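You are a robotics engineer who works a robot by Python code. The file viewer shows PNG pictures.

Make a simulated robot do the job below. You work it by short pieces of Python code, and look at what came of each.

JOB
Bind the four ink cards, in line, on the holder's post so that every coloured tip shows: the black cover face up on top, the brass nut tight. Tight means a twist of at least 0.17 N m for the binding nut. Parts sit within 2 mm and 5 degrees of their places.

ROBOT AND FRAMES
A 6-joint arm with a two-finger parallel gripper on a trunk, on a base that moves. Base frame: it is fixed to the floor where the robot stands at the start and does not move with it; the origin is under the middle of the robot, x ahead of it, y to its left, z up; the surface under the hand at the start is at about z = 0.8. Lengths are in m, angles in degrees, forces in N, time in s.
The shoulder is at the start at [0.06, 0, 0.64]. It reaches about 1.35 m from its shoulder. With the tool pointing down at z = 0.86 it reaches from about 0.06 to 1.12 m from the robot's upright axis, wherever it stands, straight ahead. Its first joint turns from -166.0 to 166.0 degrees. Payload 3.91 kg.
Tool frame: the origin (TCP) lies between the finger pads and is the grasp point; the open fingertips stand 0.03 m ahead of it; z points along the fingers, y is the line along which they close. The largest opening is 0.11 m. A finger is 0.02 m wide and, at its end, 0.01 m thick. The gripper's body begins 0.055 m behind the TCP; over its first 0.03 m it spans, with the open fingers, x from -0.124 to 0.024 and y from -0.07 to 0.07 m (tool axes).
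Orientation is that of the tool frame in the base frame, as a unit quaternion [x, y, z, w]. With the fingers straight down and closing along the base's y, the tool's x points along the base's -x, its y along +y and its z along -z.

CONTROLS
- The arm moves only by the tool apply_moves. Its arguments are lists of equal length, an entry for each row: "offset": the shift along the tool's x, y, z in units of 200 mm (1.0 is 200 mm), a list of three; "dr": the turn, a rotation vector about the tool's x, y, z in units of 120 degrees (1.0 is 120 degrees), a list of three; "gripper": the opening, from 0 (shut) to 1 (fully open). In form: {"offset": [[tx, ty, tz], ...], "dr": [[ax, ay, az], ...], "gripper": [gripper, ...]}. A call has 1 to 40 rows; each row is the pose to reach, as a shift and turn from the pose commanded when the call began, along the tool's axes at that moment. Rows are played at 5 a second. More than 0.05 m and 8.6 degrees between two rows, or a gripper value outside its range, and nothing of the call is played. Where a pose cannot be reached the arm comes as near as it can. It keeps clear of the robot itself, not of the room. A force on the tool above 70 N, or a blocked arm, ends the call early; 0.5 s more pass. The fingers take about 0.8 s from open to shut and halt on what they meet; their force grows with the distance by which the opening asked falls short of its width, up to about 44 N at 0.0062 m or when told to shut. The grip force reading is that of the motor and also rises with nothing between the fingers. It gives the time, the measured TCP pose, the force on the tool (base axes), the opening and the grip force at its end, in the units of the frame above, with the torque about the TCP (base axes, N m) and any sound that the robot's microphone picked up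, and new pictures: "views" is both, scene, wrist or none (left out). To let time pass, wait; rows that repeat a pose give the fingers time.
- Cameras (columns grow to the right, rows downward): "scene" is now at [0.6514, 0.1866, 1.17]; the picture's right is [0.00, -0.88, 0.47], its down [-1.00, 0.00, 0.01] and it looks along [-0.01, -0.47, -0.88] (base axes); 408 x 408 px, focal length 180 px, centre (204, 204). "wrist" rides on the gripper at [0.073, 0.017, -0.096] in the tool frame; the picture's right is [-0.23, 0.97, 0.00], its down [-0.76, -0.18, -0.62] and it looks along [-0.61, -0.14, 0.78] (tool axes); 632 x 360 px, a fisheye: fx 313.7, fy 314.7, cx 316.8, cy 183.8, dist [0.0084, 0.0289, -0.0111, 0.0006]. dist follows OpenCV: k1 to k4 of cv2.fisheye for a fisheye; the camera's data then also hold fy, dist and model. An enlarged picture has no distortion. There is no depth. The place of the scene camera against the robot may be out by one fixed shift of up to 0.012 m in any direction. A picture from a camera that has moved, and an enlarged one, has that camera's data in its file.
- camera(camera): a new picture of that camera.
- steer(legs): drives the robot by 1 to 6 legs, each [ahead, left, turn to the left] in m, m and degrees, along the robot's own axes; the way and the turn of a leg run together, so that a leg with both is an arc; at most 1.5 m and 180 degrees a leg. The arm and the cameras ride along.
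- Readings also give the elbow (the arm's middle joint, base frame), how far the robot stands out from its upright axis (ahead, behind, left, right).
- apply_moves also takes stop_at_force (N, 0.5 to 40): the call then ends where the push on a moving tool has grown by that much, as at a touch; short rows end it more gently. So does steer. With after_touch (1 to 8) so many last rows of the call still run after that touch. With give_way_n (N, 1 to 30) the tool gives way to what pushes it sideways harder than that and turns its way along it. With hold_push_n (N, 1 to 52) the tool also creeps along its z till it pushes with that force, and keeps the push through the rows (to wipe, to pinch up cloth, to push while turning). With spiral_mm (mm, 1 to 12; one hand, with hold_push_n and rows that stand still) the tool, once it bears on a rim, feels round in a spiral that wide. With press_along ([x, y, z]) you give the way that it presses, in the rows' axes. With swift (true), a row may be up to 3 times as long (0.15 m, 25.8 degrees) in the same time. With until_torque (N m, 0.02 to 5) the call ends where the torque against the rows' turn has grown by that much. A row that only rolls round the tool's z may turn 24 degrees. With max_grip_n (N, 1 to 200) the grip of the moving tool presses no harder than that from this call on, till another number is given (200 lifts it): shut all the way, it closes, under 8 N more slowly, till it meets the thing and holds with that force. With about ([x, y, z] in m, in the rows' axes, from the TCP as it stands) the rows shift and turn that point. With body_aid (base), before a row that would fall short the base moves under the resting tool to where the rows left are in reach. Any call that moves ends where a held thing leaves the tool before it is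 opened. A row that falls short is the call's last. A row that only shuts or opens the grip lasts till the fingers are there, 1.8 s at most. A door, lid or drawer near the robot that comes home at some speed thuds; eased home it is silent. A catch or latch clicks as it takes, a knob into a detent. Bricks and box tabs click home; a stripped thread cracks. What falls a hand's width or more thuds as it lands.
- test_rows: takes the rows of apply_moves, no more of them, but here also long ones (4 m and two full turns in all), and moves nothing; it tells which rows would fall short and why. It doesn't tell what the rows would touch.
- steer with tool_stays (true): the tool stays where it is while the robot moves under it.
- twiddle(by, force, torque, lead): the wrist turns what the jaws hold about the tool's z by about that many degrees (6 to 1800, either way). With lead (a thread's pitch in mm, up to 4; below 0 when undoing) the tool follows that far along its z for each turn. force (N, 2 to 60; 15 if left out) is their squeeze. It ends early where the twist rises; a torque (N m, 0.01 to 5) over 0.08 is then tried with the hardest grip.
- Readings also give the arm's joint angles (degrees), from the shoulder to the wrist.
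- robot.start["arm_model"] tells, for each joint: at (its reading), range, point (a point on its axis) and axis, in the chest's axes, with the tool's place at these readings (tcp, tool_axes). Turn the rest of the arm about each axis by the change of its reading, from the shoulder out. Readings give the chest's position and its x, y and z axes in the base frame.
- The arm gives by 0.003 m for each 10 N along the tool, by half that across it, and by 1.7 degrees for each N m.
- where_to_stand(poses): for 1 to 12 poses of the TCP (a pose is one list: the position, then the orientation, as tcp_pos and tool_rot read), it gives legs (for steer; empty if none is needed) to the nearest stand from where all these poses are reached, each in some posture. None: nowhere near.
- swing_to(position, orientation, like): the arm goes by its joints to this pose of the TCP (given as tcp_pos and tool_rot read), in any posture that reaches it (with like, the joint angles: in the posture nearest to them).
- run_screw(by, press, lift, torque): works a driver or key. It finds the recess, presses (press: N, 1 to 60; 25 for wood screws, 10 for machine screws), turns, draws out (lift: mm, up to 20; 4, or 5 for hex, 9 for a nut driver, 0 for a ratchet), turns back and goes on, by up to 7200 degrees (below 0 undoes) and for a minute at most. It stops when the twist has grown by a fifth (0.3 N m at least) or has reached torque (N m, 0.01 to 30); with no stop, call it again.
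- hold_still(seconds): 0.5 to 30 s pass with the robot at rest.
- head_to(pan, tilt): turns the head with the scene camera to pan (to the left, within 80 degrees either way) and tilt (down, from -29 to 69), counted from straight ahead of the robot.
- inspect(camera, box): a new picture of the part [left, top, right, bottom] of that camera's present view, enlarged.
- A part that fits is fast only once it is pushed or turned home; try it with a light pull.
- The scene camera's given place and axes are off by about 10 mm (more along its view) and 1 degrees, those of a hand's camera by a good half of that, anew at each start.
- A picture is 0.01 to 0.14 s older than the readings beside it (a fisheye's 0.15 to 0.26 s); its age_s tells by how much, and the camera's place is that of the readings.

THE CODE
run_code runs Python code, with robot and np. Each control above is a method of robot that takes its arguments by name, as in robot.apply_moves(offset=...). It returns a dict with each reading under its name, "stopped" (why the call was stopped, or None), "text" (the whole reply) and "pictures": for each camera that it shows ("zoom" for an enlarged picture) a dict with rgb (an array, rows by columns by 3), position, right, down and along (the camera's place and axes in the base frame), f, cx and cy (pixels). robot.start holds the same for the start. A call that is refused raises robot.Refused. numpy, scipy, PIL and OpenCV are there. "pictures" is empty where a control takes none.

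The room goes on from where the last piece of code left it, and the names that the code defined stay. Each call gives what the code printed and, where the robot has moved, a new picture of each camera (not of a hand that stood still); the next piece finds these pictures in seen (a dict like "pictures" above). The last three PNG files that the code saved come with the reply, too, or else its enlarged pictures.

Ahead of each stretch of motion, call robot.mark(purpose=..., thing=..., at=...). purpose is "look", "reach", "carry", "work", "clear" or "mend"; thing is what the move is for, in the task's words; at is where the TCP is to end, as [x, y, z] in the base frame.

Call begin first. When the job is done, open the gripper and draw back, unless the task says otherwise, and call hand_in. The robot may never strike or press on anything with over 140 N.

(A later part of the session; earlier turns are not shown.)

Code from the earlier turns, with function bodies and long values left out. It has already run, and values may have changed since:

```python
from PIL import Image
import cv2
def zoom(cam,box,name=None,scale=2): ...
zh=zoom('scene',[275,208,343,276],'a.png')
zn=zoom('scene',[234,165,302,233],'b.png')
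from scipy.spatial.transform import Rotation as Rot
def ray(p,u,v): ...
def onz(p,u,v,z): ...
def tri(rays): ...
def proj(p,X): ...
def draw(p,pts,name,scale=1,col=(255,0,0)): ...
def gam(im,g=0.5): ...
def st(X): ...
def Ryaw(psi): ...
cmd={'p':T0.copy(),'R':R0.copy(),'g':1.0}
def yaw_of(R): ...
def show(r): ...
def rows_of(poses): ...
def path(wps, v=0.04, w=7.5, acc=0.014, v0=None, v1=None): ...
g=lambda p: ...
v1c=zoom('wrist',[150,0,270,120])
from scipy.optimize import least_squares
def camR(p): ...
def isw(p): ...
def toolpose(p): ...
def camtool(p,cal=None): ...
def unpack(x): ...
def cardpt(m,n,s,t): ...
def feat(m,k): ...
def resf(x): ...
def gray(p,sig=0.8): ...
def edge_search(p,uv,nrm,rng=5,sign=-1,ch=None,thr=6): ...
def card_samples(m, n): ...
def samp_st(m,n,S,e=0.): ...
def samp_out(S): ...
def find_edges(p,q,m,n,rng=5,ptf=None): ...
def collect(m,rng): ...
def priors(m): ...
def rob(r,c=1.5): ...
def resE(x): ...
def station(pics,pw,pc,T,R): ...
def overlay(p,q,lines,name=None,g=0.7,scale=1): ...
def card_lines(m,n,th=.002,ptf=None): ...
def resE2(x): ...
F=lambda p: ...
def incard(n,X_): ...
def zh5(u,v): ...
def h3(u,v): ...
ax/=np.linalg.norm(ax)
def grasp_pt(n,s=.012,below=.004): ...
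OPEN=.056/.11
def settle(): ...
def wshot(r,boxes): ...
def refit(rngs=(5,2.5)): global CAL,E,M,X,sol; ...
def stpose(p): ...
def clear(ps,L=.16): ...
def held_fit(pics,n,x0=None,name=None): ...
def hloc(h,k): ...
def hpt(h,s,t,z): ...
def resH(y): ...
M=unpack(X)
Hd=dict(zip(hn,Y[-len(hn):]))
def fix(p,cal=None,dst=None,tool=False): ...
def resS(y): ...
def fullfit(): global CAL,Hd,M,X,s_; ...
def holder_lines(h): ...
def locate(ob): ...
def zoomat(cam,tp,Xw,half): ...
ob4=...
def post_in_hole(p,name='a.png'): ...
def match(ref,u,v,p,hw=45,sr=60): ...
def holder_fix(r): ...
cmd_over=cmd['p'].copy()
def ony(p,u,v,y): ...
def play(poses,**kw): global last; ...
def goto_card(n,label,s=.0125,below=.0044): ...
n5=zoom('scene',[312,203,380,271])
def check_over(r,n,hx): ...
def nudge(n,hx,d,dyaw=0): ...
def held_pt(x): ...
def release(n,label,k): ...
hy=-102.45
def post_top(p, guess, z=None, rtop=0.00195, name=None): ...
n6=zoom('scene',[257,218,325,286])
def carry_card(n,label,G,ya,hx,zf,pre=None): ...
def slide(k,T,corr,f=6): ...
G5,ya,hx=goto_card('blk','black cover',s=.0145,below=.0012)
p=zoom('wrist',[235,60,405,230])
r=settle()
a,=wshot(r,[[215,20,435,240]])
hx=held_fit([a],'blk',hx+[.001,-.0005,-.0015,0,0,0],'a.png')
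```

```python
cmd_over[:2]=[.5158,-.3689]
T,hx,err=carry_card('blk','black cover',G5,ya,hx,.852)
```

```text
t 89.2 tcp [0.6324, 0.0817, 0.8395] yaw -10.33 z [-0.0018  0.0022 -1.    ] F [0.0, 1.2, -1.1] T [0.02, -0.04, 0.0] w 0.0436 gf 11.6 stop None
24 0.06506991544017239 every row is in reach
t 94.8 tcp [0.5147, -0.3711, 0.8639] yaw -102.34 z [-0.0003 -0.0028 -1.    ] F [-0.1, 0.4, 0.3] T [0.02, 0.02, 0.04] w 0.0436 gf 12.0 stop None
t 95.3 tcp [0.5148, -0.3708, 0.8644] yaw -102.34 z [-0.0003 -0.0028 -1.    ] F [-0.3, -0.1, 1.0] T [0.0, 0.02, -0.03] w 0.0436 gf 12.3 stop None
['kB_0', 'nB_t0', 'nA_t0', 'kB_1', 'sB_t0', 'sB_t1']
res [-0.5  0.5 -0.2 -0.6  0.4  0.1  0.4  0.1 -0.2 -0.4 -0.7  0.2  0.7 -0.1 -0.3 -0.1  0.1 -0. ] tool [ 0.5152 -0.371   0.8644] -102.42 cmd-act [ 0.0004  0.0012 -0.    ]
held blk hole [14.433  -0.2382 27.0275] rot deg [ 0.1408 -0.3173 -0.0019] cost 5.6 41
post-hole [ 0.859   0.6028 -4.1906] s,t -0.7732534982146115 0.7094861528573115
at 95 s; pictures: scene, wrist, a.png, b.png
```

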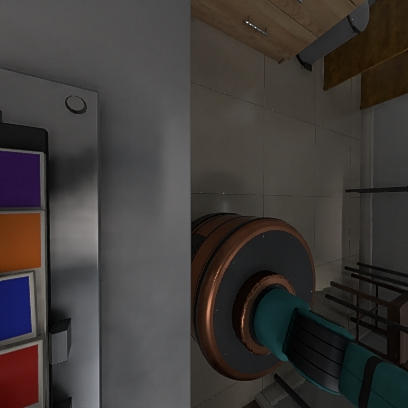

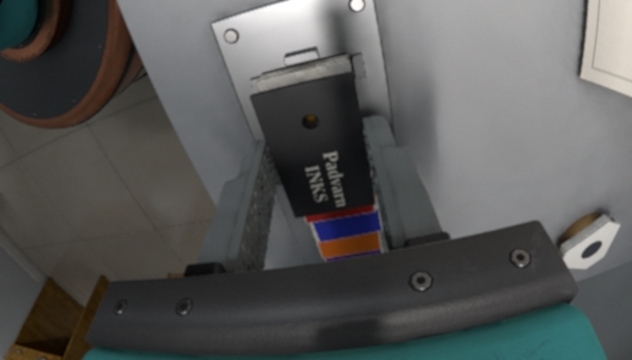

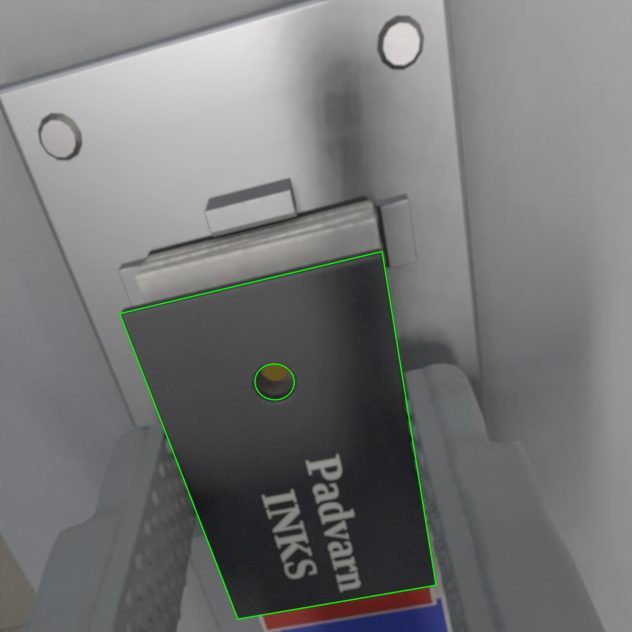

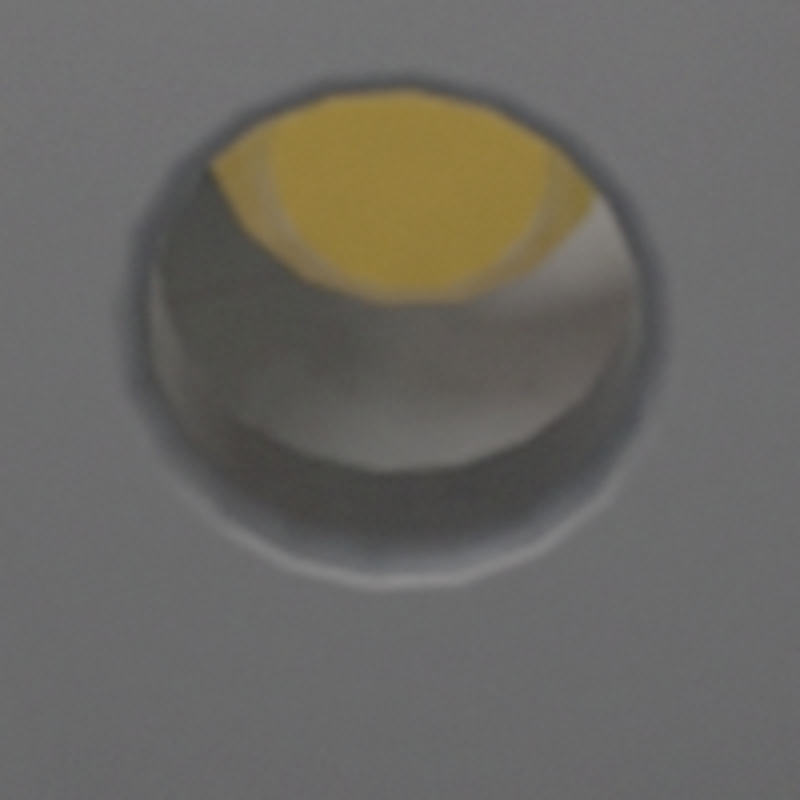

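```python
q=cmd['p']+[.0007,.0004,0]
r=play([(q+[0,0,-z],cmd['R'],0) for z in(.0005,.002,.004,.0065,.0085,.010,.0115,.013)],stop_at_force=7)
a,b=wshot(r,[[215,0,435,220],[275,88,347,160]]); hx=held_fit([a,b],'blk',hx,'a.png')
Image.fromarray(gam(b['rgb'],.55)[230:450,205:425]).resize((880,880),Image.BICUBIC).save('b.png')
```

```text
t 97.3 tcp [0.5153, -0.3708, 0.8534] yaw -102.34 z [-0.0003 -0.0028 -1.    ] F [-0.2, 1.2, 1.8] T [0.0, 0.07, 0.01] w 0.0436 gf 12.3 stop None
held blk hole [14.1216 -0.2472 26.8315] rot deg [0.0832 0.2196 0.0297] cost 9.0 36
at 97 s; pictures: scene, wrist, a.png, b.png
```

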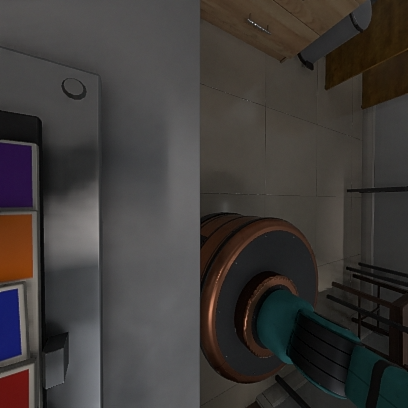

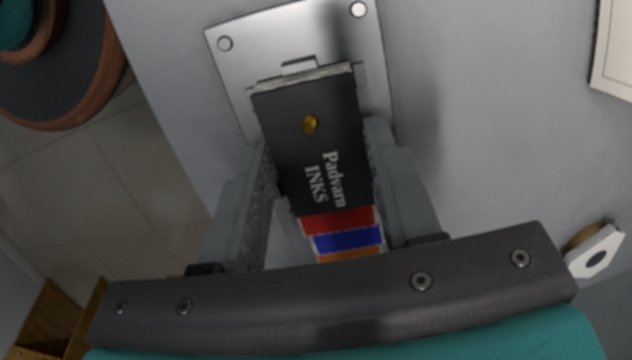

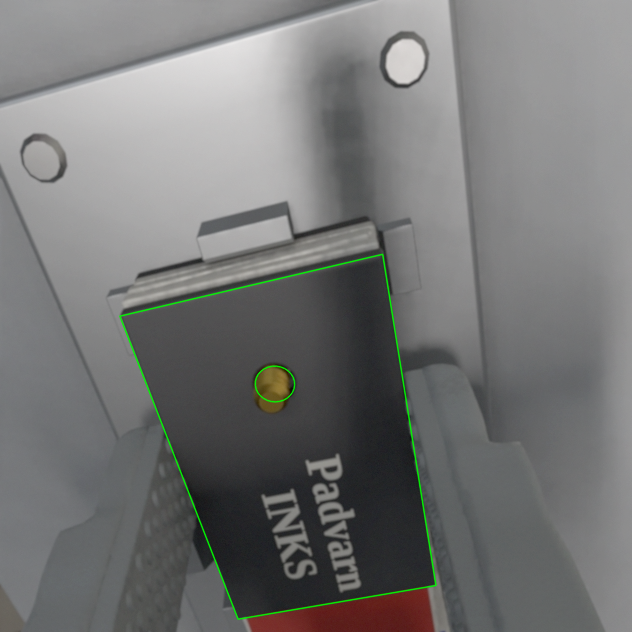

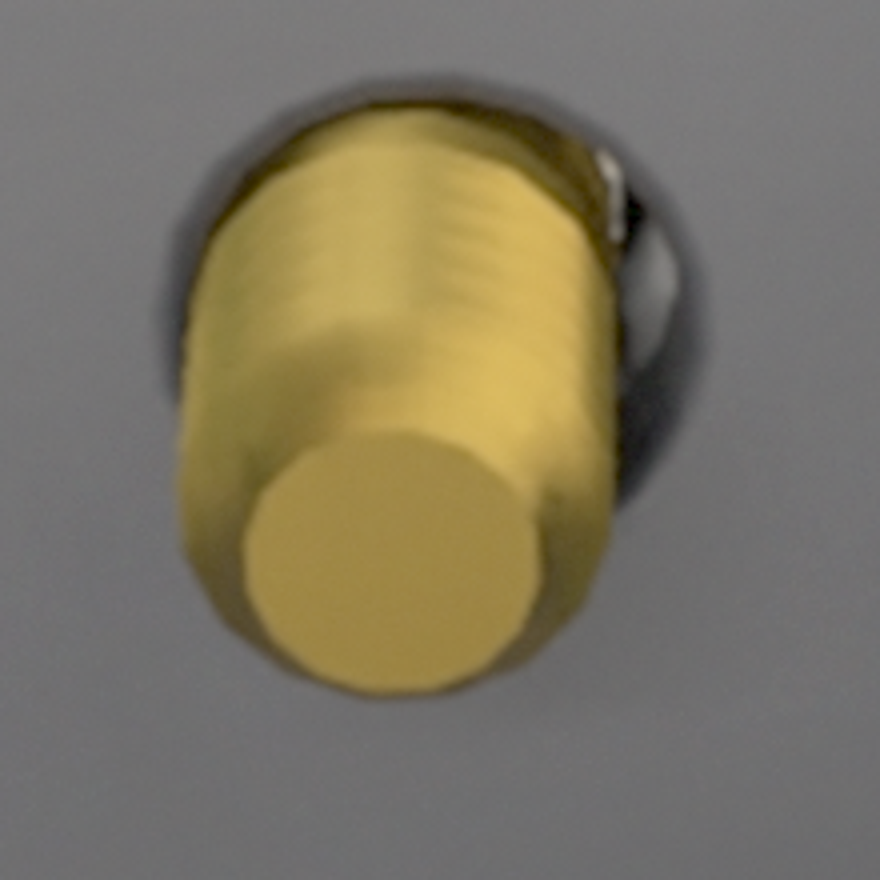

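```python
pt=onz(fix(b,tool=True),303.25,370.5,.8532-.8332); d=pt-hx[:3]; d[2]=0; d=a['_tp'][1]@d; print(d*1000)
q=cmd['p']+[-.0004,.0004,0]
r=play([(q+[0,0,-z],cmd['R'],0) for z in(0,.0008,.0015)],stop_at_force=7); r=settle()
a,b=wshot(r,[[215,0,435,220],[275,88,347,160]]); hx=held_fit([a,b],'blk',hx,'a.png')
Image.fromarray(gam(b['rgb'],.55)[230:450,205:425]).resize((880,880),Image.BICUBIC).save('b.png')
```

```text
[-0.3602  0.3781 -0.0013]
t 98.1 tcp [0.5148, -0.3704, 0.8533] yaw -102.34 z [ 0.0025 -0.0031 -1.    ] F [4.4, 0.3, 5.6] T [0.04, 0.01, 0.0] w 0.0436 gf 12.3 stop None
t 98.6 tcp [0.5148, -0.3704, 0.8532] yaw -102.34 z [ 0.0025 -0.0031 -1.    ] F [5.1, 1.8, 6.7] T [0.09, -0.03, -0.02] w 0.0436 gf 12.5 stop None
held blk hole [13.9211 -0.2292 26.7614] rot deg [-0.1279  0.5038  0.0253] cost 8.8 36
at 99 s; pictures: scene, wrist, a.png, b.png
```

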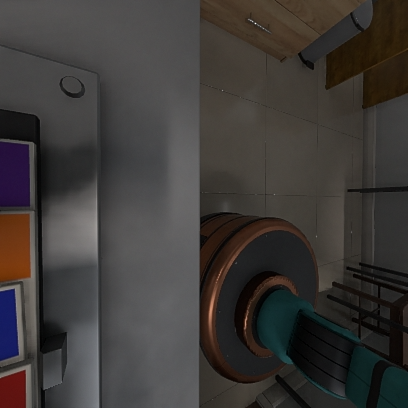

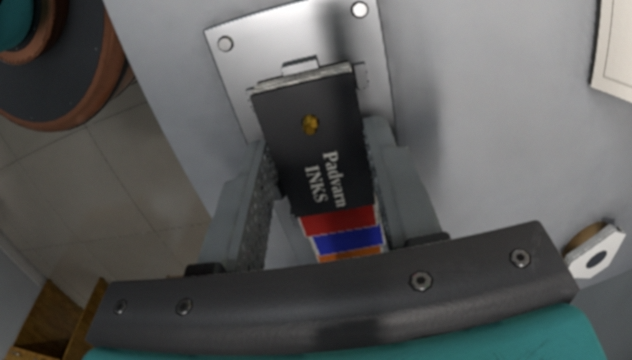

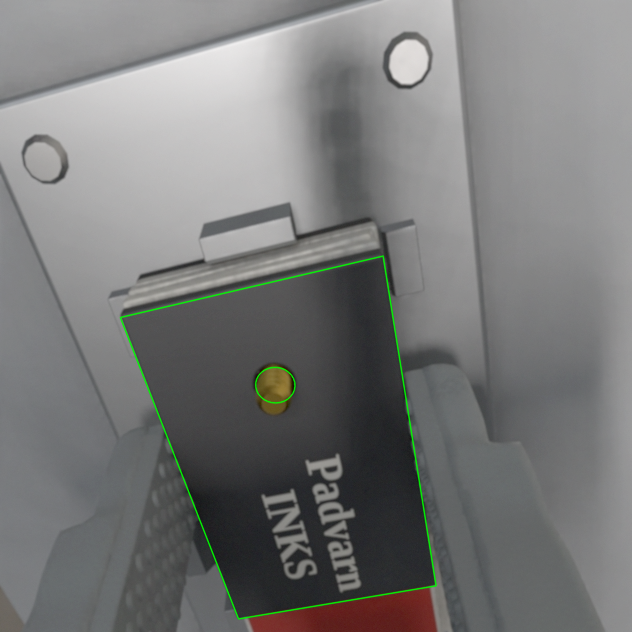

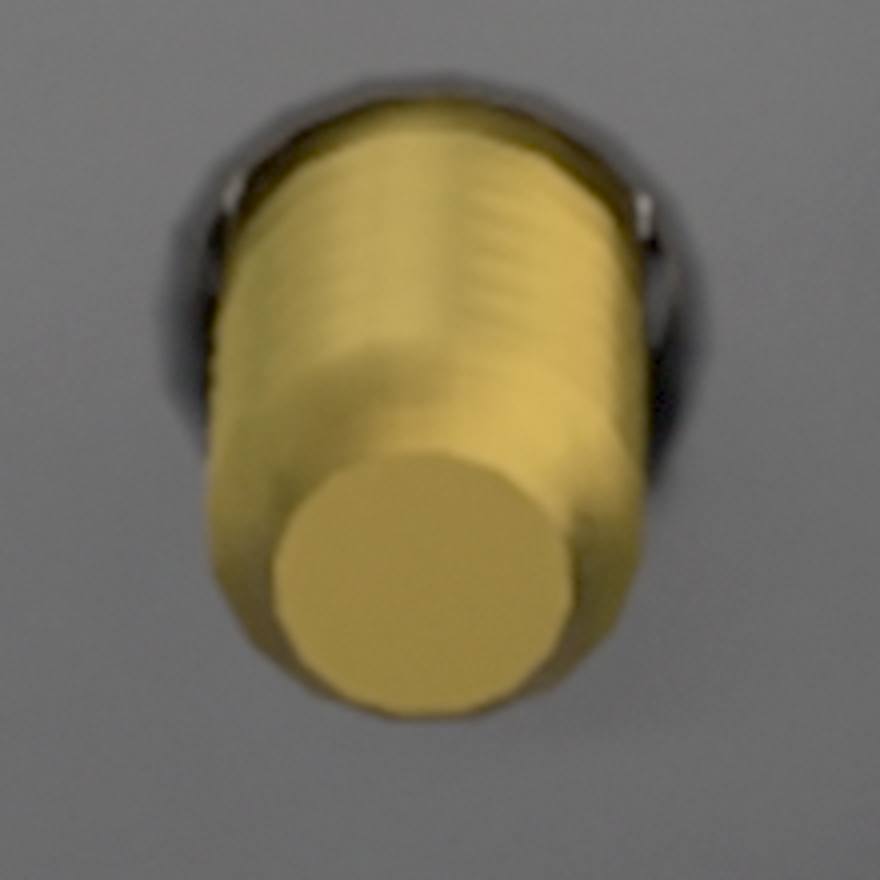

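```python
robot.mark(purpose='clear',thing='black cover',at=(cmd['p']+[0,0,.04]).tolist())
q=cmd['p']+[.0002,0,.0015]
play([(q,cmd['R'],OPEN),(q,cmd['R'],OPEN)]); r=settle()
a,b=wshot(r,[[215,0,435,220],[275,88,347,160]]); T,R=a['_tp']
x=held_fit([a,b],'blk',hx+[0,0,.001,0,0,0],'c.png'); print('top over back card',((T+R@x[:3])[2]-Hd['z'])*1000,'cmd',cmd['p'],'act',T)
p=zoom('wrist',[240,50,380,190]); Image.fromarray(gam(p['rgb'],.7)).resize((948,948),Image.BICUBIC).save('a.png'); pk=p
Image.fromarray(gam(b['rgb'],.55)[210:430,205:425]).resize((880,880),Image.BICUBIC).save('b.png')
```

```text
t 99.5 tcp [0.5148, -0.3706, 0.852] yaw -102.34 z [ 0.0013 -0.0016 -1.    ] F [0.3, 0.5, -0.1] T [-0.02, -0.03, 0.01] w 0.0564 gf 0.2 stop None
t 100.0 tcp [0.515, -0.3705, 0.8527] yaw -102.34 z [ 0.0013 -0.0016 -1.    ] F [-0.5, 0.6, -0.8] T [0.02, 0.02, 0.01] w 0.0564 gf 0.0 stop None
held blk hole [14.1654  0.0956 27.6338] rot deg [-0.036   0.4789 -0.0813] cost 5.2 39
top over back card 15.114798815209385 cmd [ 0.5161 -0.369   0.8514] act [ 0.5156 -0.3706  0.8526]
at 100 s; pictures: scene, wrist, c.png, a.png, b.png
```

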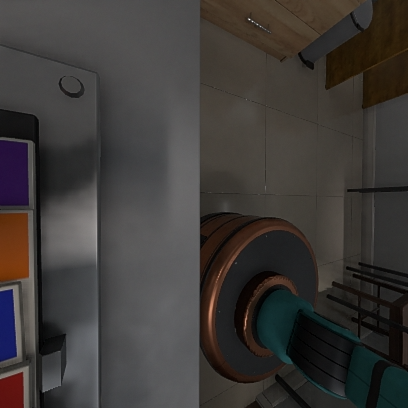

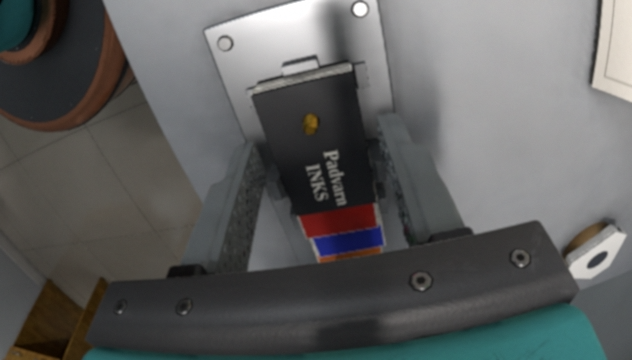

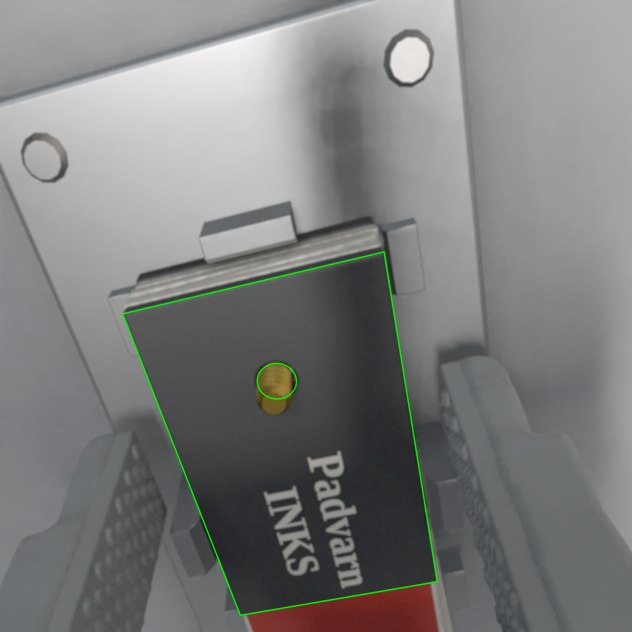

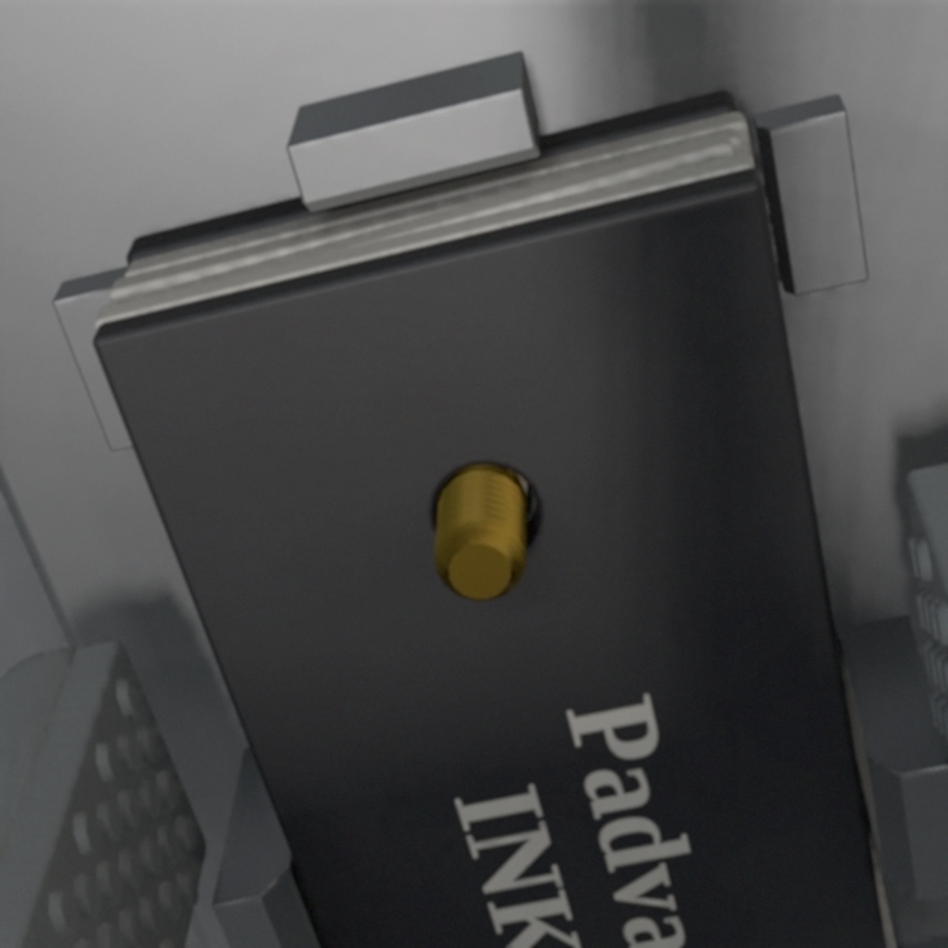

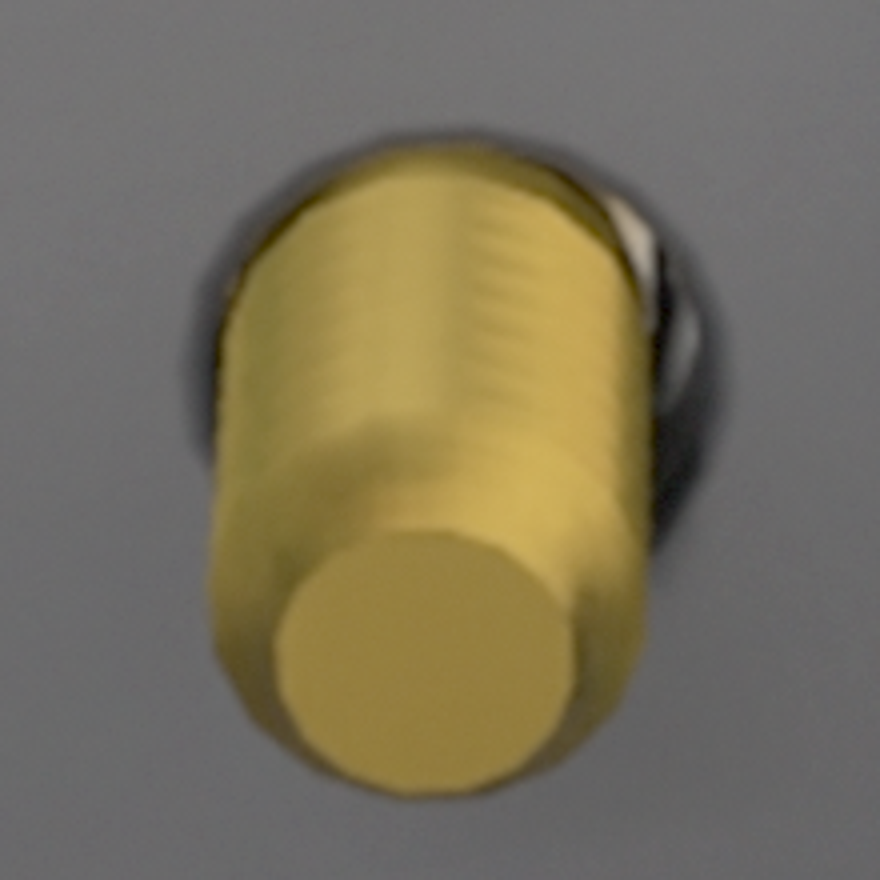

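```python
def nut_mask(p):
    G=gray(p,0.8); m=((G[...,0]-G[...,2])/(G[...,0]+G[...,2]+1)>.12).astype(np.uint8)
    m=cv2.morphologyEx(m,cv2.MORPH_CLOSE,np.ones((5,5),np.uint8))
    cs,_=cv2.findContours(m,cv2.RETR_EXTERNAL,cv2.CHAIN_APPROX_NONE); c=max(cs,key=cv2.contourArea); return c[:,0,:]+.5
DIRS=np.stack([np.cos(np.linspace(0,2*np.pi,48,endpoint=False)),np.sin(np.linspace(0,2*np.pi,48,endpoint=False))],1)
def cyl(c,rad,h):
    u=np.linspace(0,2*np.pi,90); return [np.stack([c[0]+rad*np.cos(u),c[1]+rad*np.sin(u),c[2]+z+0*u],1) for z in(0,h)]
views=[(fix(n5),nut_mask(n5)),(fix(n6),nut_mask(n6)),(F(zn),None)]
zn2=dict(zn); zn2['rgb']=zn['rgb'].copy(); zn2['rgb'][:150]=100;zn2['rgb'][240:]=100;zn2['rgb'][:,:140]=100; zn2={k:v for k,v in zn2.items() if not k.startswith('_g')}
views[2]=(F(zn),nut_mask(zn2))
def rf(y):
    out=[y[5:]/.0008*3]
    for i,(q,c) in enumerate(views):
        out.append((proj(q,np.vstack(cyl(y[:3]+y[5+3*i:8+3*i],y[3],y[4])))@DIRS.T).max(0)-(c@DIRS.T).max(0))
    return np.concatenate(out)
s=least_squares(rf,np.r_[.667,-.21,.797,.012,.018,np.zeros(9)],x_scale=.001); print(s.x,s.cost); NUT=s.x[:3].copy();NR,NH=s.x[3:5]
overlay(n6,fix(n6),cyl(NUT+s.x[8:11],NR,NH),'a.png',scale=2)
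print('table from holder foot',tri([h3(350,372),ray(F(zh),179/2,260/2)]))
for psi in(-60,-80,-102,-120,-135,-150,-170):
    print(psi,clear([(NUT+[0,0,.035],Ryaw(psi),0)],.03))
```

```text
[ 0.6717 -0.2019  0.7992  0.0118  0.0124  0.     -0.0001 -0.0001  0.0005  0.0001  0.0001 -0.0005 -0.0001 -0.    ] 31.655892311097205
table from holder foot (array([ 0.5676, -0.3181,  0.7975]), [5.626053256848895e-05, 5.6260532568232766e-05])
-60 -0.020887712348375467
-80 -0.0009040153420380702
-102 0.03449530533813664
-120 0.03239104090078563
-135 0.02402010541978002
-150 0.012154712584288617
-170 0.0069325834094760095
at 100 s; pictures: a.png
```

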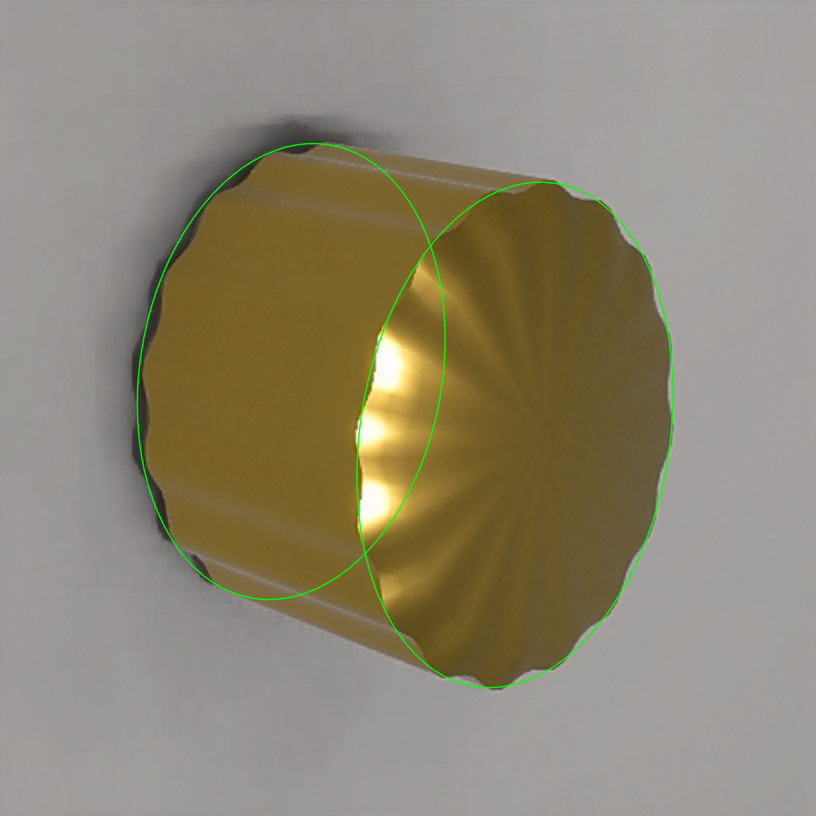

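```python
GN=np.array([NUT[0]+.0005,NUT[1]+.0005,.8320]); yn=-107; ON=.040/.11
c=cmd['p']; y0=yaw_of(cmd['R']); mid=(c+GN)/2
ps=path([(*(c+[0,0,.02]),y0,OPEN),(mid[0],mid[1],.892,(y0+yn)/2,(OPEN+ON)/2),(*(GN+[0,0,.022]),yn,ON),(*GN,yn,ON)],v=.035,v0=.008,v1=.003)
t=robot.test_rows(**rows_of(ps))['text']; print(len(ps),clear(ps,.03),t); assert clear(ps,.03)>.025 and 'every row' in t
robot.mark(purpose='reach',thing='brass nut',at=GN.tolist())
play(ps); r=settle()
a,=wshot(r,[[265,90,375,200]])
def nut_fit(p,c0,name='a.png'):
    q=fix(p,tool=True); c=nut_mask(p)
    s=least_squares(lambda y:rob((proj(q,np.vstack(cyl(y,NR,-NH)))@DIRS.T).max(0)-(c@DIRS.T).max(0),4),c0,x_scale=.001)
    print('nut bottom in tool',s.x*1000,s.cost); overlay(p,q,cyl(s.x,NR,-NH),name,g=.6); return s.x
T,R=a['_tp']; print(R.T@(NUT-T)); nx=nut_fit(a,R.T@(NUT-T))
```

```text
17 0.03300007685651234 every row is in reach
t 104.0 tcp [0.6722, -0.2022, 0.8327] yaw -106.83 z [-0.004  0.002 -1.   ] F [-0.4, -0.5, -0.3] T [0.0, 0.0, 0.01] w 0.0416 gf 0.1 stop None
t 104.5 tcp [0.6721, -0.2022, 0.8329] yaw -106.67 z [-0.004  0.002 -1.   ] F [-0.4, 0.2, -1.0] T [-0.01, 0.01, -0.01] w 0.0416 gf 0.2 stop None
[-0.0002 -0.0008  0.0331]
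nut bottom in tool [-0.8869 -0.4765 32.404 ] 20.19447729674168
at 104 s; pictures: scene, wrist, a.png
```

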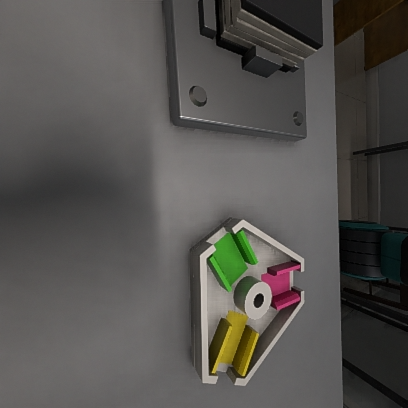

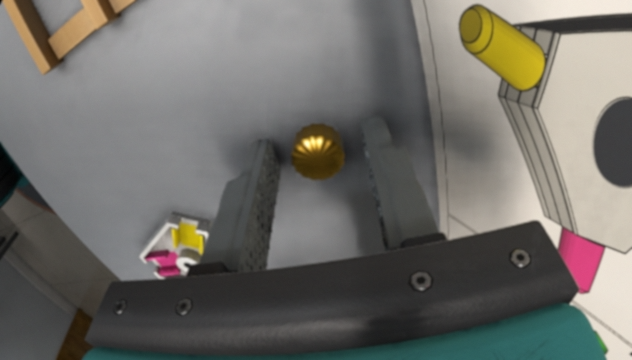

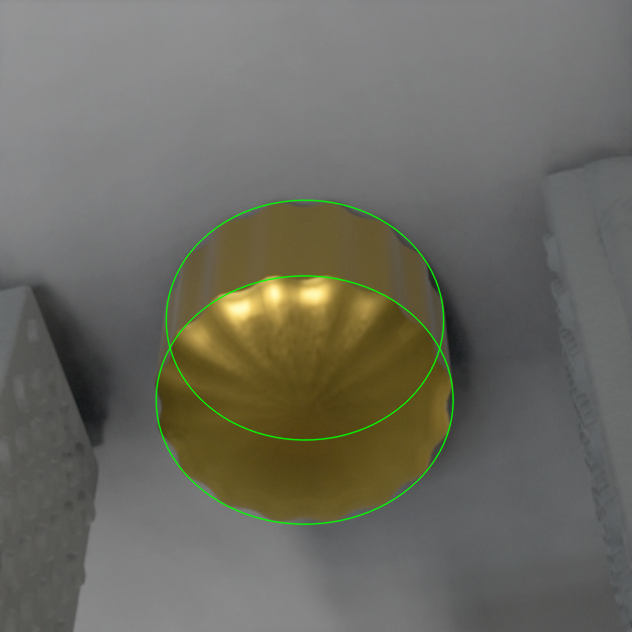

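```python
q=cmd['p']+[-.0006,-.0008,.0012]
r=play([(q,cmd['R'],.032/.11),(q,cmd['R'],0)],max_grip_n=20); assert .019<r['gripper_width']<.026
PN=np.array([.5160,-.3685,.8695])-ax*.0135; mid=(q+PN)/2
ps=path([(*(q+[0,0,.025]),yn,0),(mid[0],mid[1],.895,(yn+hy)/2,0),(*(PN+[0,0,.012]),hy,0),(*PN,hy,0)],v=.035,v0=.008,v1=.003)
t=robot.test_rows(**rows_of(ps))['text']; print(len(ps),clear(ps,.03),t); assert clear(ps,.03)>.025 and 'every row' in t
robot.mark(purpose='carry',thing='brass nut',at=[PN[0],PN[1],.862])
play(ps); r=settle()
def holder_fix2(r):
    a,=wshot(r,[[265,90,375,200]]); tp=a['_tp']; ob=[]; Z={}
    for k,p,u,v in ob4:
        if k in('top','c1','c2'): continue
        Xw=hpt(Hd,*hloc(Hd,k)); cam='wrist' if isw(p) else 'scene'
        q=zoomat(cam,tp,Xw,50 if isw(p) else 45); qr=F(p); qn=fix(q)
        Pl=Xw+np.array([[-1,-1,0],[1,-1,0],[1,1,0],[-1,1,0]])*.004
        Hm=cv2.getPerspectiveTransform((proj(qr,Pl)-.5).astype(np.float32),(proj(qn,Pl)-.5).astype(np.float32))
        n_=q['rgb'].shape[0]; wr={'rgb':cv2.warpPerspective(p['rgb'],Hm,(q['rgb'].shape[1],n_),flags=cv2.INTER_CUBIC,borderMode=cv2.BORDER_REPLICATE)}
        u2,v2=cv2.perspectiveTransform(np.array([[[u-.5,v-.5]]]),Hm)[0,0]+.5
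        if min(u2,v2)<25 or max(u2,v2)>n_-25: continue
        uu,vv,c=match(wr,u2,v2,q,hw=(56 if isw(p) else 60) if k[0]=='k' else 22,sr=45)
        if c>.8: ob.append((k,q,uu,vv))
    print([o_[0] for o_ in ob])
    def rf(d): return np.r_[rob(np.concatenate([proj(fix(p,dst=d),hpt(Hd,*hloc(Hd,k)))[0]-[u,v] for k,p,u,v in ob]),3),d[3:]/.002,d[:3]/.002]
    s=least_squares(rf,np.zeros(6),x_scale=.001); T,R=tp; T=T+s.x[:3]; R=Rot.from_rotvec(s.x[3:]).as_matrix()@R
    print('res',np.round(s.fun,1),'tool',T,round(yaw_of(R),2),'cmd-act',cmd['p']-T); return T,R,a
T,R,a=holder_fix2(r); nx=nut_fit(a,[0,0,.034])
print('post top in tool',R.T@(hpt(Hd,0,0,Hd['hp'])-T)*1000); err=hpt(Hd,0,0,Hd['hp'])-(T+R@nx); print(err*1000)
```

```text
t 106.1 tcp [0.6711, -0.2022, 0.834] yaw -107.09 z [-0.0024  0.0032 -1.    ] F [0.0, -0.5, -0.5] T [-0.01, -0.01, 0.02] w 0.0225 gf 16.5 stop None
16 0.036067776510886704 every row is in reach
t 109.7 tcp [0.5184, -0.3583, 0.8703] yaw -102.75 z [-0.0016 -0.0012 -1.    ] F [-0.1, 0.1, -1.0] T [-0.01, 0.0, 0.01] w 0.0226 gf 16.6 stop None
t 110.2 tcp [0.5185, -0.3584, 0.8705] yaw -102.75 z [-0.0016 -0.0012 -1.    ] F [-0.7, 0.7, -0.9] T [0.0, 0.04, 0.03] w 0.0226 gf 16.6 stop None
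['kB_0', 'nB_t0', 'kA_0', 'nA_t0', 'nA_t1', 'kB_1', 'sB_t0', 'sB_t1']
res [-0.5  0.2  1.3  0.6 -0.9 -0.8  0.3  0.4  6.5 -6.8  0.3  0.1 -0.1 -0.1  0.1  0.2  0.5  0.2  0.1 -0.2  0.2 -0.1] tool [ 0.5179 -0.3574  0.8707] -102.79 cmd-act [ 0.001   0.002  -0.0012]
nut bottom in tool [ 0.3993 -0.0813 33.3774] 71.92340367816725
post top in tool [ 1.2802  0.7831 37.4974]
[ 1.0304  0.669  -4.1216]
at 110 s; pictures: scene, wrist, a.png
```

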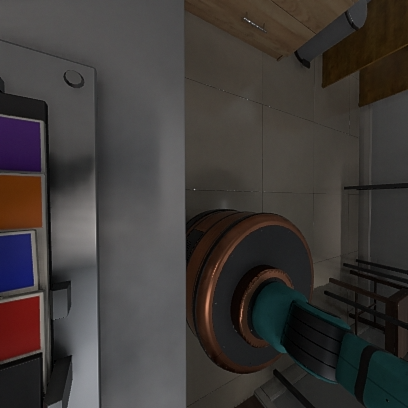

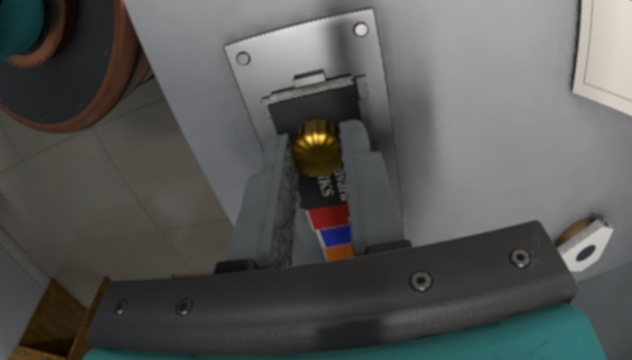

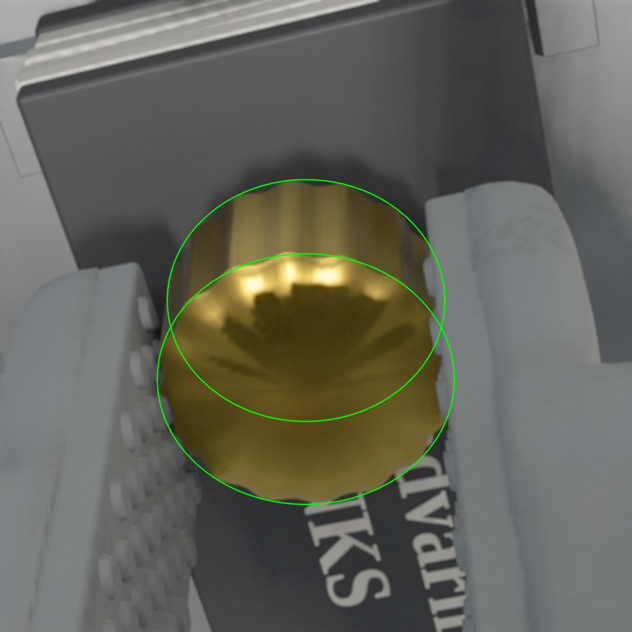

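```python
q=cmd['p']+[.0009,.0006,0]
r=play([(q+[0,0,-z],cmd['R'],0) for z in(.0005,.002,.0035,.005,.0062,.0074,.0086,.0098,.011,.012)],stop_at_force=4)
T,R,a=holder_fix2(r); nx=nut_fit(a,[0,0,.034])
print('post top in tool',R.T@(hpt(Hd,0,0,Hd['hp'])-T)*1000); err=hpt(Hd,0,0,Hd['hp'])-(T+R@nx); print(err*1000)
```

```text
t 112.0 tcp [0.5194, -0.3554, 0.8642] yaw -102.75 z [-0.0016 -0.0012 -1.    ] F [-0.3, -1.1, 0.8] T [0.02, -0.02, 0.02] w 0.0226 gf 16.5 stop stopped in row 6: the force on the tool changed by as much as was asked; the commanded pose now lies on the row's line, as far along as the tool got
['kB_0', 'nB_t0', 'kA_0', 'nA_t0', 'nA_t1', 'kB_1', 'sB_t1']
res [-0.3  0.4  1.1  0.6 -0.7 -0.8 -0.   1.   6.4 -4.3  0.7  0.  -0.3  0.2  0.3  0.5 -0.3 -0.1 -0.  -0.1] tool [ 0.5194 -0.3562  0.8639] -102.78 cmd-act [ 0.0004  0.0015 -0.0017]
nut bottom in tool [ 0.4082 -0.0796 33.3698] 77.59255676551155
post top in tool [-0.1905 -0.4314 30.757 ]
[-0.4702 -0.506   2.6137]
at 112 s; pictures: scene, wrist, a.png
```

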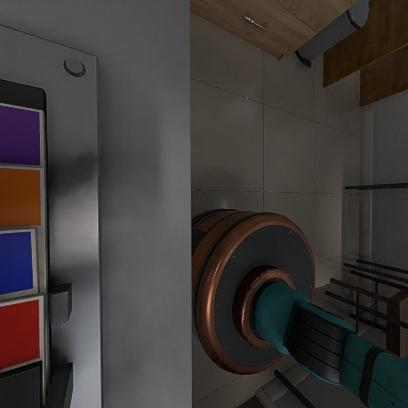

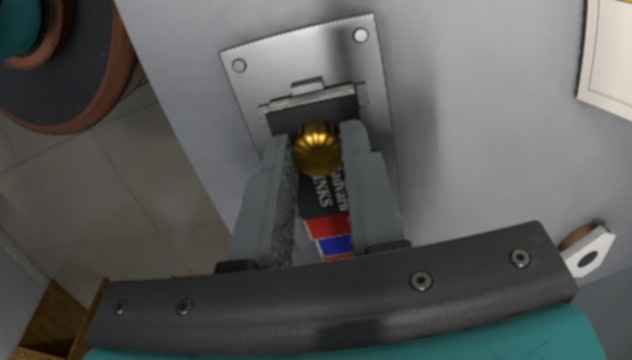

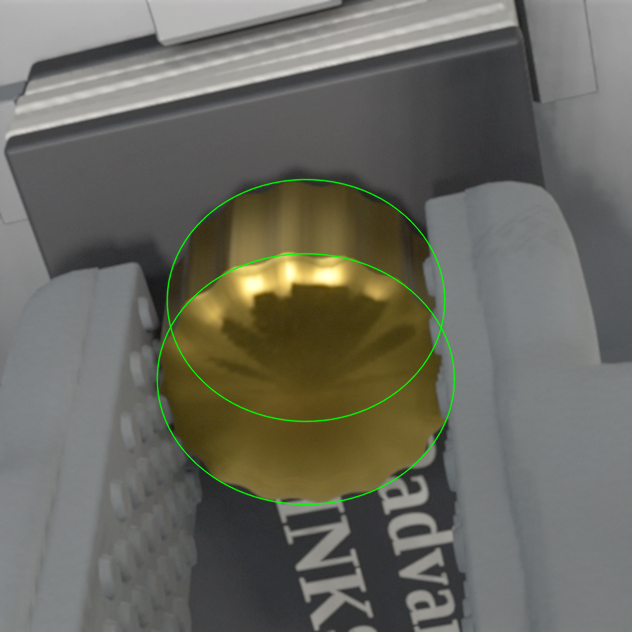

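```python
print([l for l in r['text'].split('\n') if 'allow' in l])
robot.mark(purpose='work',thing='brass nut',at=[.519,-.356,.858])
q=cmd['p']+[-.0003,-.0004,0]
ps=[(q,Ryaw(hy-d),0) for d in(5,18,34,50,66,82,95,102)]
print(robot.test_rows(**rows_of(ps))['text'], min(clear([(q,Ryaw(d),0)],.03) for d in range(0,360,5)))
r=play(ps,hold_push_n=4,until_torque=.15); print(r['text'])
a,=wshot(r,[[265,90,375,200]]); nx=nut_fit(a,[0,0,.034])
```

```text
["joints allow a turn about the tool's z of: [100.0, -230.0]"]
every row is in reach 0.07403393415360855
t 114.0 tcp [0.5185, -0.3556, 0.865] yaw 155.76 z [-0.0035  0.0028 -1.    ] F [-0.3, 2.3, 4.0] T [0.0, -0.03, 0.06] w 0.0226 gf 17.3 stop None
time: 114.0
tcp_pos: [0.5185, -0.3556, 0.865]
tool_rot: [0.978, -0.21, -0.002, -0.001]
contact_force: [-0.3, 2.3, 4.0]
ft_torque: [0.0, -0.03, 0.06]
gripper_width: 0.0226
finger_force: 17.3
joint angles: [38.0, 0.7, 0.0, 111.2, 0.1, 68.1, 166.2]
elbow: [0.1017, -0.0341, 1.2329]
joints allow a turn about the tool's z of: [0.0, -340.0]
robot x, y, heading: [0.003, 0.0007, -0.1]
stands out: [0.604, 0.305, 0.305, 0.427]
chest position: [0.0612, 0.0005, 0.6399]
chest axes: [[1.0, 0.0001, -0.0024], [-0.0001, 1.0, 0.001], [0.0024, -0.001, 1.0]]
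head pan, tilt: [-28.2, 0.5]
nut bottom in tool [ 2.8357  0.421  30.4179] 174.09311901752122
at 114 s; pictures: scene, wrist, a.png
```

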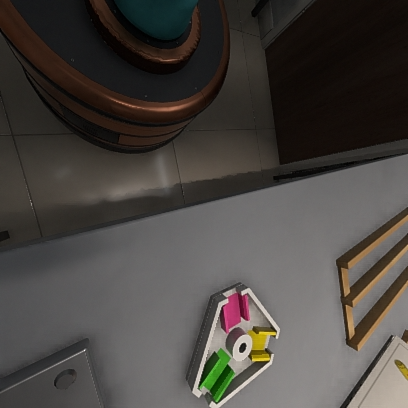

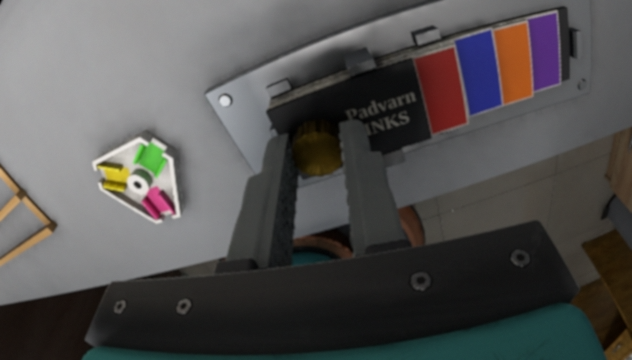

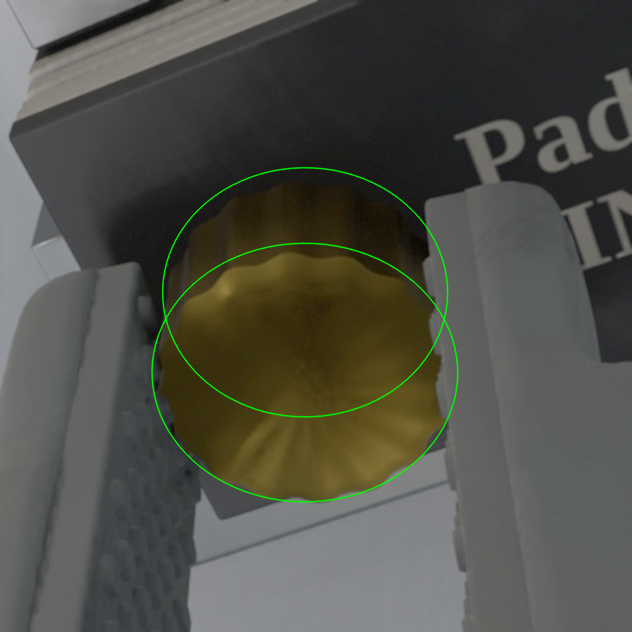

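```python
def roll_rows(total,g,lead=0.,first=None,vmax=23.5):
    A=abs(total); steps=[8,16]; n=int(np.ceil((A-48)/vmax)); steps=steps+[(A-48)/n]*n+steps[::-1]
    th=np.cumsum(steps)*np.sign(total)
    if first is not None: th=np.r_[0,th]
    return dict(offset=[[0,0,float(t/360*lead/200)] for t in th],dr=[[0,0,float(t/120)] for t in th],gripper=[g]*len(th))
def rplay(rows,**kw):
    global last
    r=robot.apply_moves(**rows,**kw); last=r; show(r); print('   j7',r['joint angles'][-1],[l for l in r['text'].split('\n') if 'sound' in l or 'heard' in l or 'microphone' in l]); return r
OG=.033/.11
rows=roll_rows(-325,OG,first=0); t=robot.test_rows(**rows)['text']; print(t); assert 'every row' in t
r=rplay(rows)
a,=wshot(r,[[265,90,375,200]]); overlay(a,fix(a,tool=True),cyl([0,0,.0334],NR,-NH),'a.png',g=.6);
```

```text
every row is in reach
t 119.2 tcp [0.5187, -0.3553, 0.8612] yaw 120.67 z [ 0. -0. -1.] F [-0.3, 0.3, -0.4] T [-0.02, 0.01, 0.01] w 0.0336 gf 0.0 stop None
   j7 -158.6 []
at 119 s; pictures: scene, wrist, a.png
```

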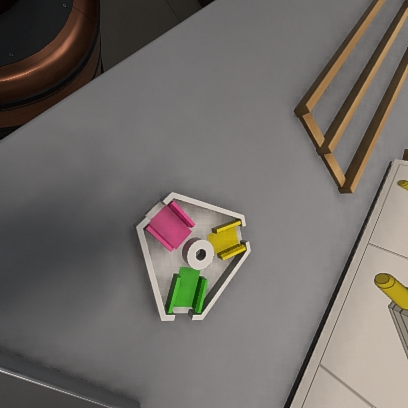

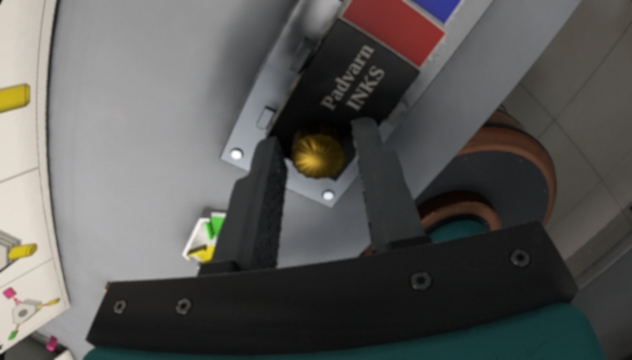

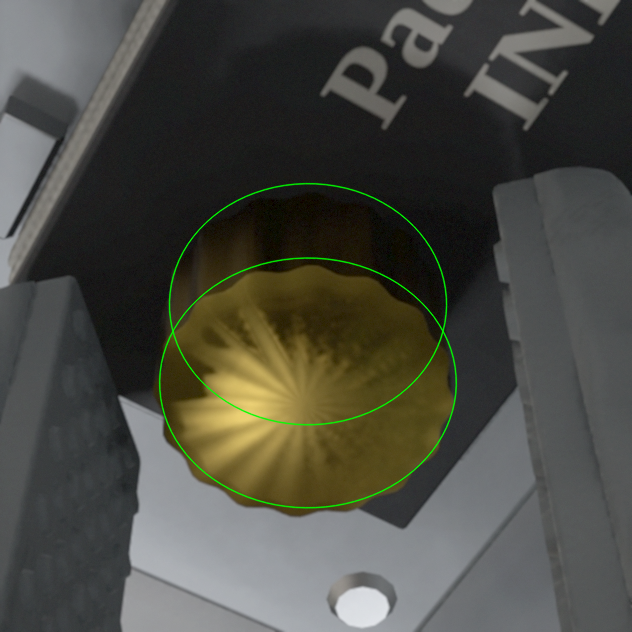

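```python
r=rplay(dict(offset=[[0,-.0003/.2,-.002/.2]]*2,dr=[[0,0,0]]*2,gripper=[.028/.11,0]),max_grip_n=12)
r=rplay(roll_rows(325,0),hold_push_n=2,until_torque=.12); print(r['text'])
a,=wshot(r,[[265,90,375,200]]); overlay(a,fix(a,tool=True),cyl([0,0,.0334],NR,-NH),'a.png',g=.6);
```

```text
t 120.3 tcp [0.5191, -0.3563, 0.8648] yaw 120.77 z [-0.0042  0.0047 -1.    ] F [-1.2, -0.2, 0.5] T [0.0, 0.0, -0.02] w 0.0224 gf 12.7 stop None
   j7 -158.5 []
t 125.0 tcp [0.5192, -0.3561, 0.8645] yaw 155.29 z [-0.0024 -0.0015 -1.    ] F [0.3, -0.8, 3.3] T [-0.05, -0.01, -0.01] w 0.0225 gf 13.1 stop None
   j7 166.9 []
time: 125.0
tcp_pos: [0.5192, -0.3561, 0.8645]
tool_rot: [0.977, -0.214, -0.001, 0.001]
contact_force: [0.3, -0.8, 3.3]
ft_torque: [-0.05, -0.01, -0.01]
gripper_width: 0.0225
finger_force: 13.1
joint angles: [37.8, 0.7, 0.0, 111.1, -0.1, 68.1, 166.9]
elbow: [0.1015, -0.0316, 1.2323]
joints allow a turn about the tool's z of: [0.0, -340.0]
robot x, y, heading: [0.003, 0.0007, -0.1]
stands out: [0.605, 0.305, 0.305, 0.427]
chest position: [0.0612, 0.0003, 0.6399]
chest axes: [[1.0, 0.0, -0.0024], [0.0, 1.0, 0.0012], [0.0024, -0.0012, 1.0]]
head pan, tilt: [-28.2, 0.5]
at 125 s; pictures: scene, wrist, a.png
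```

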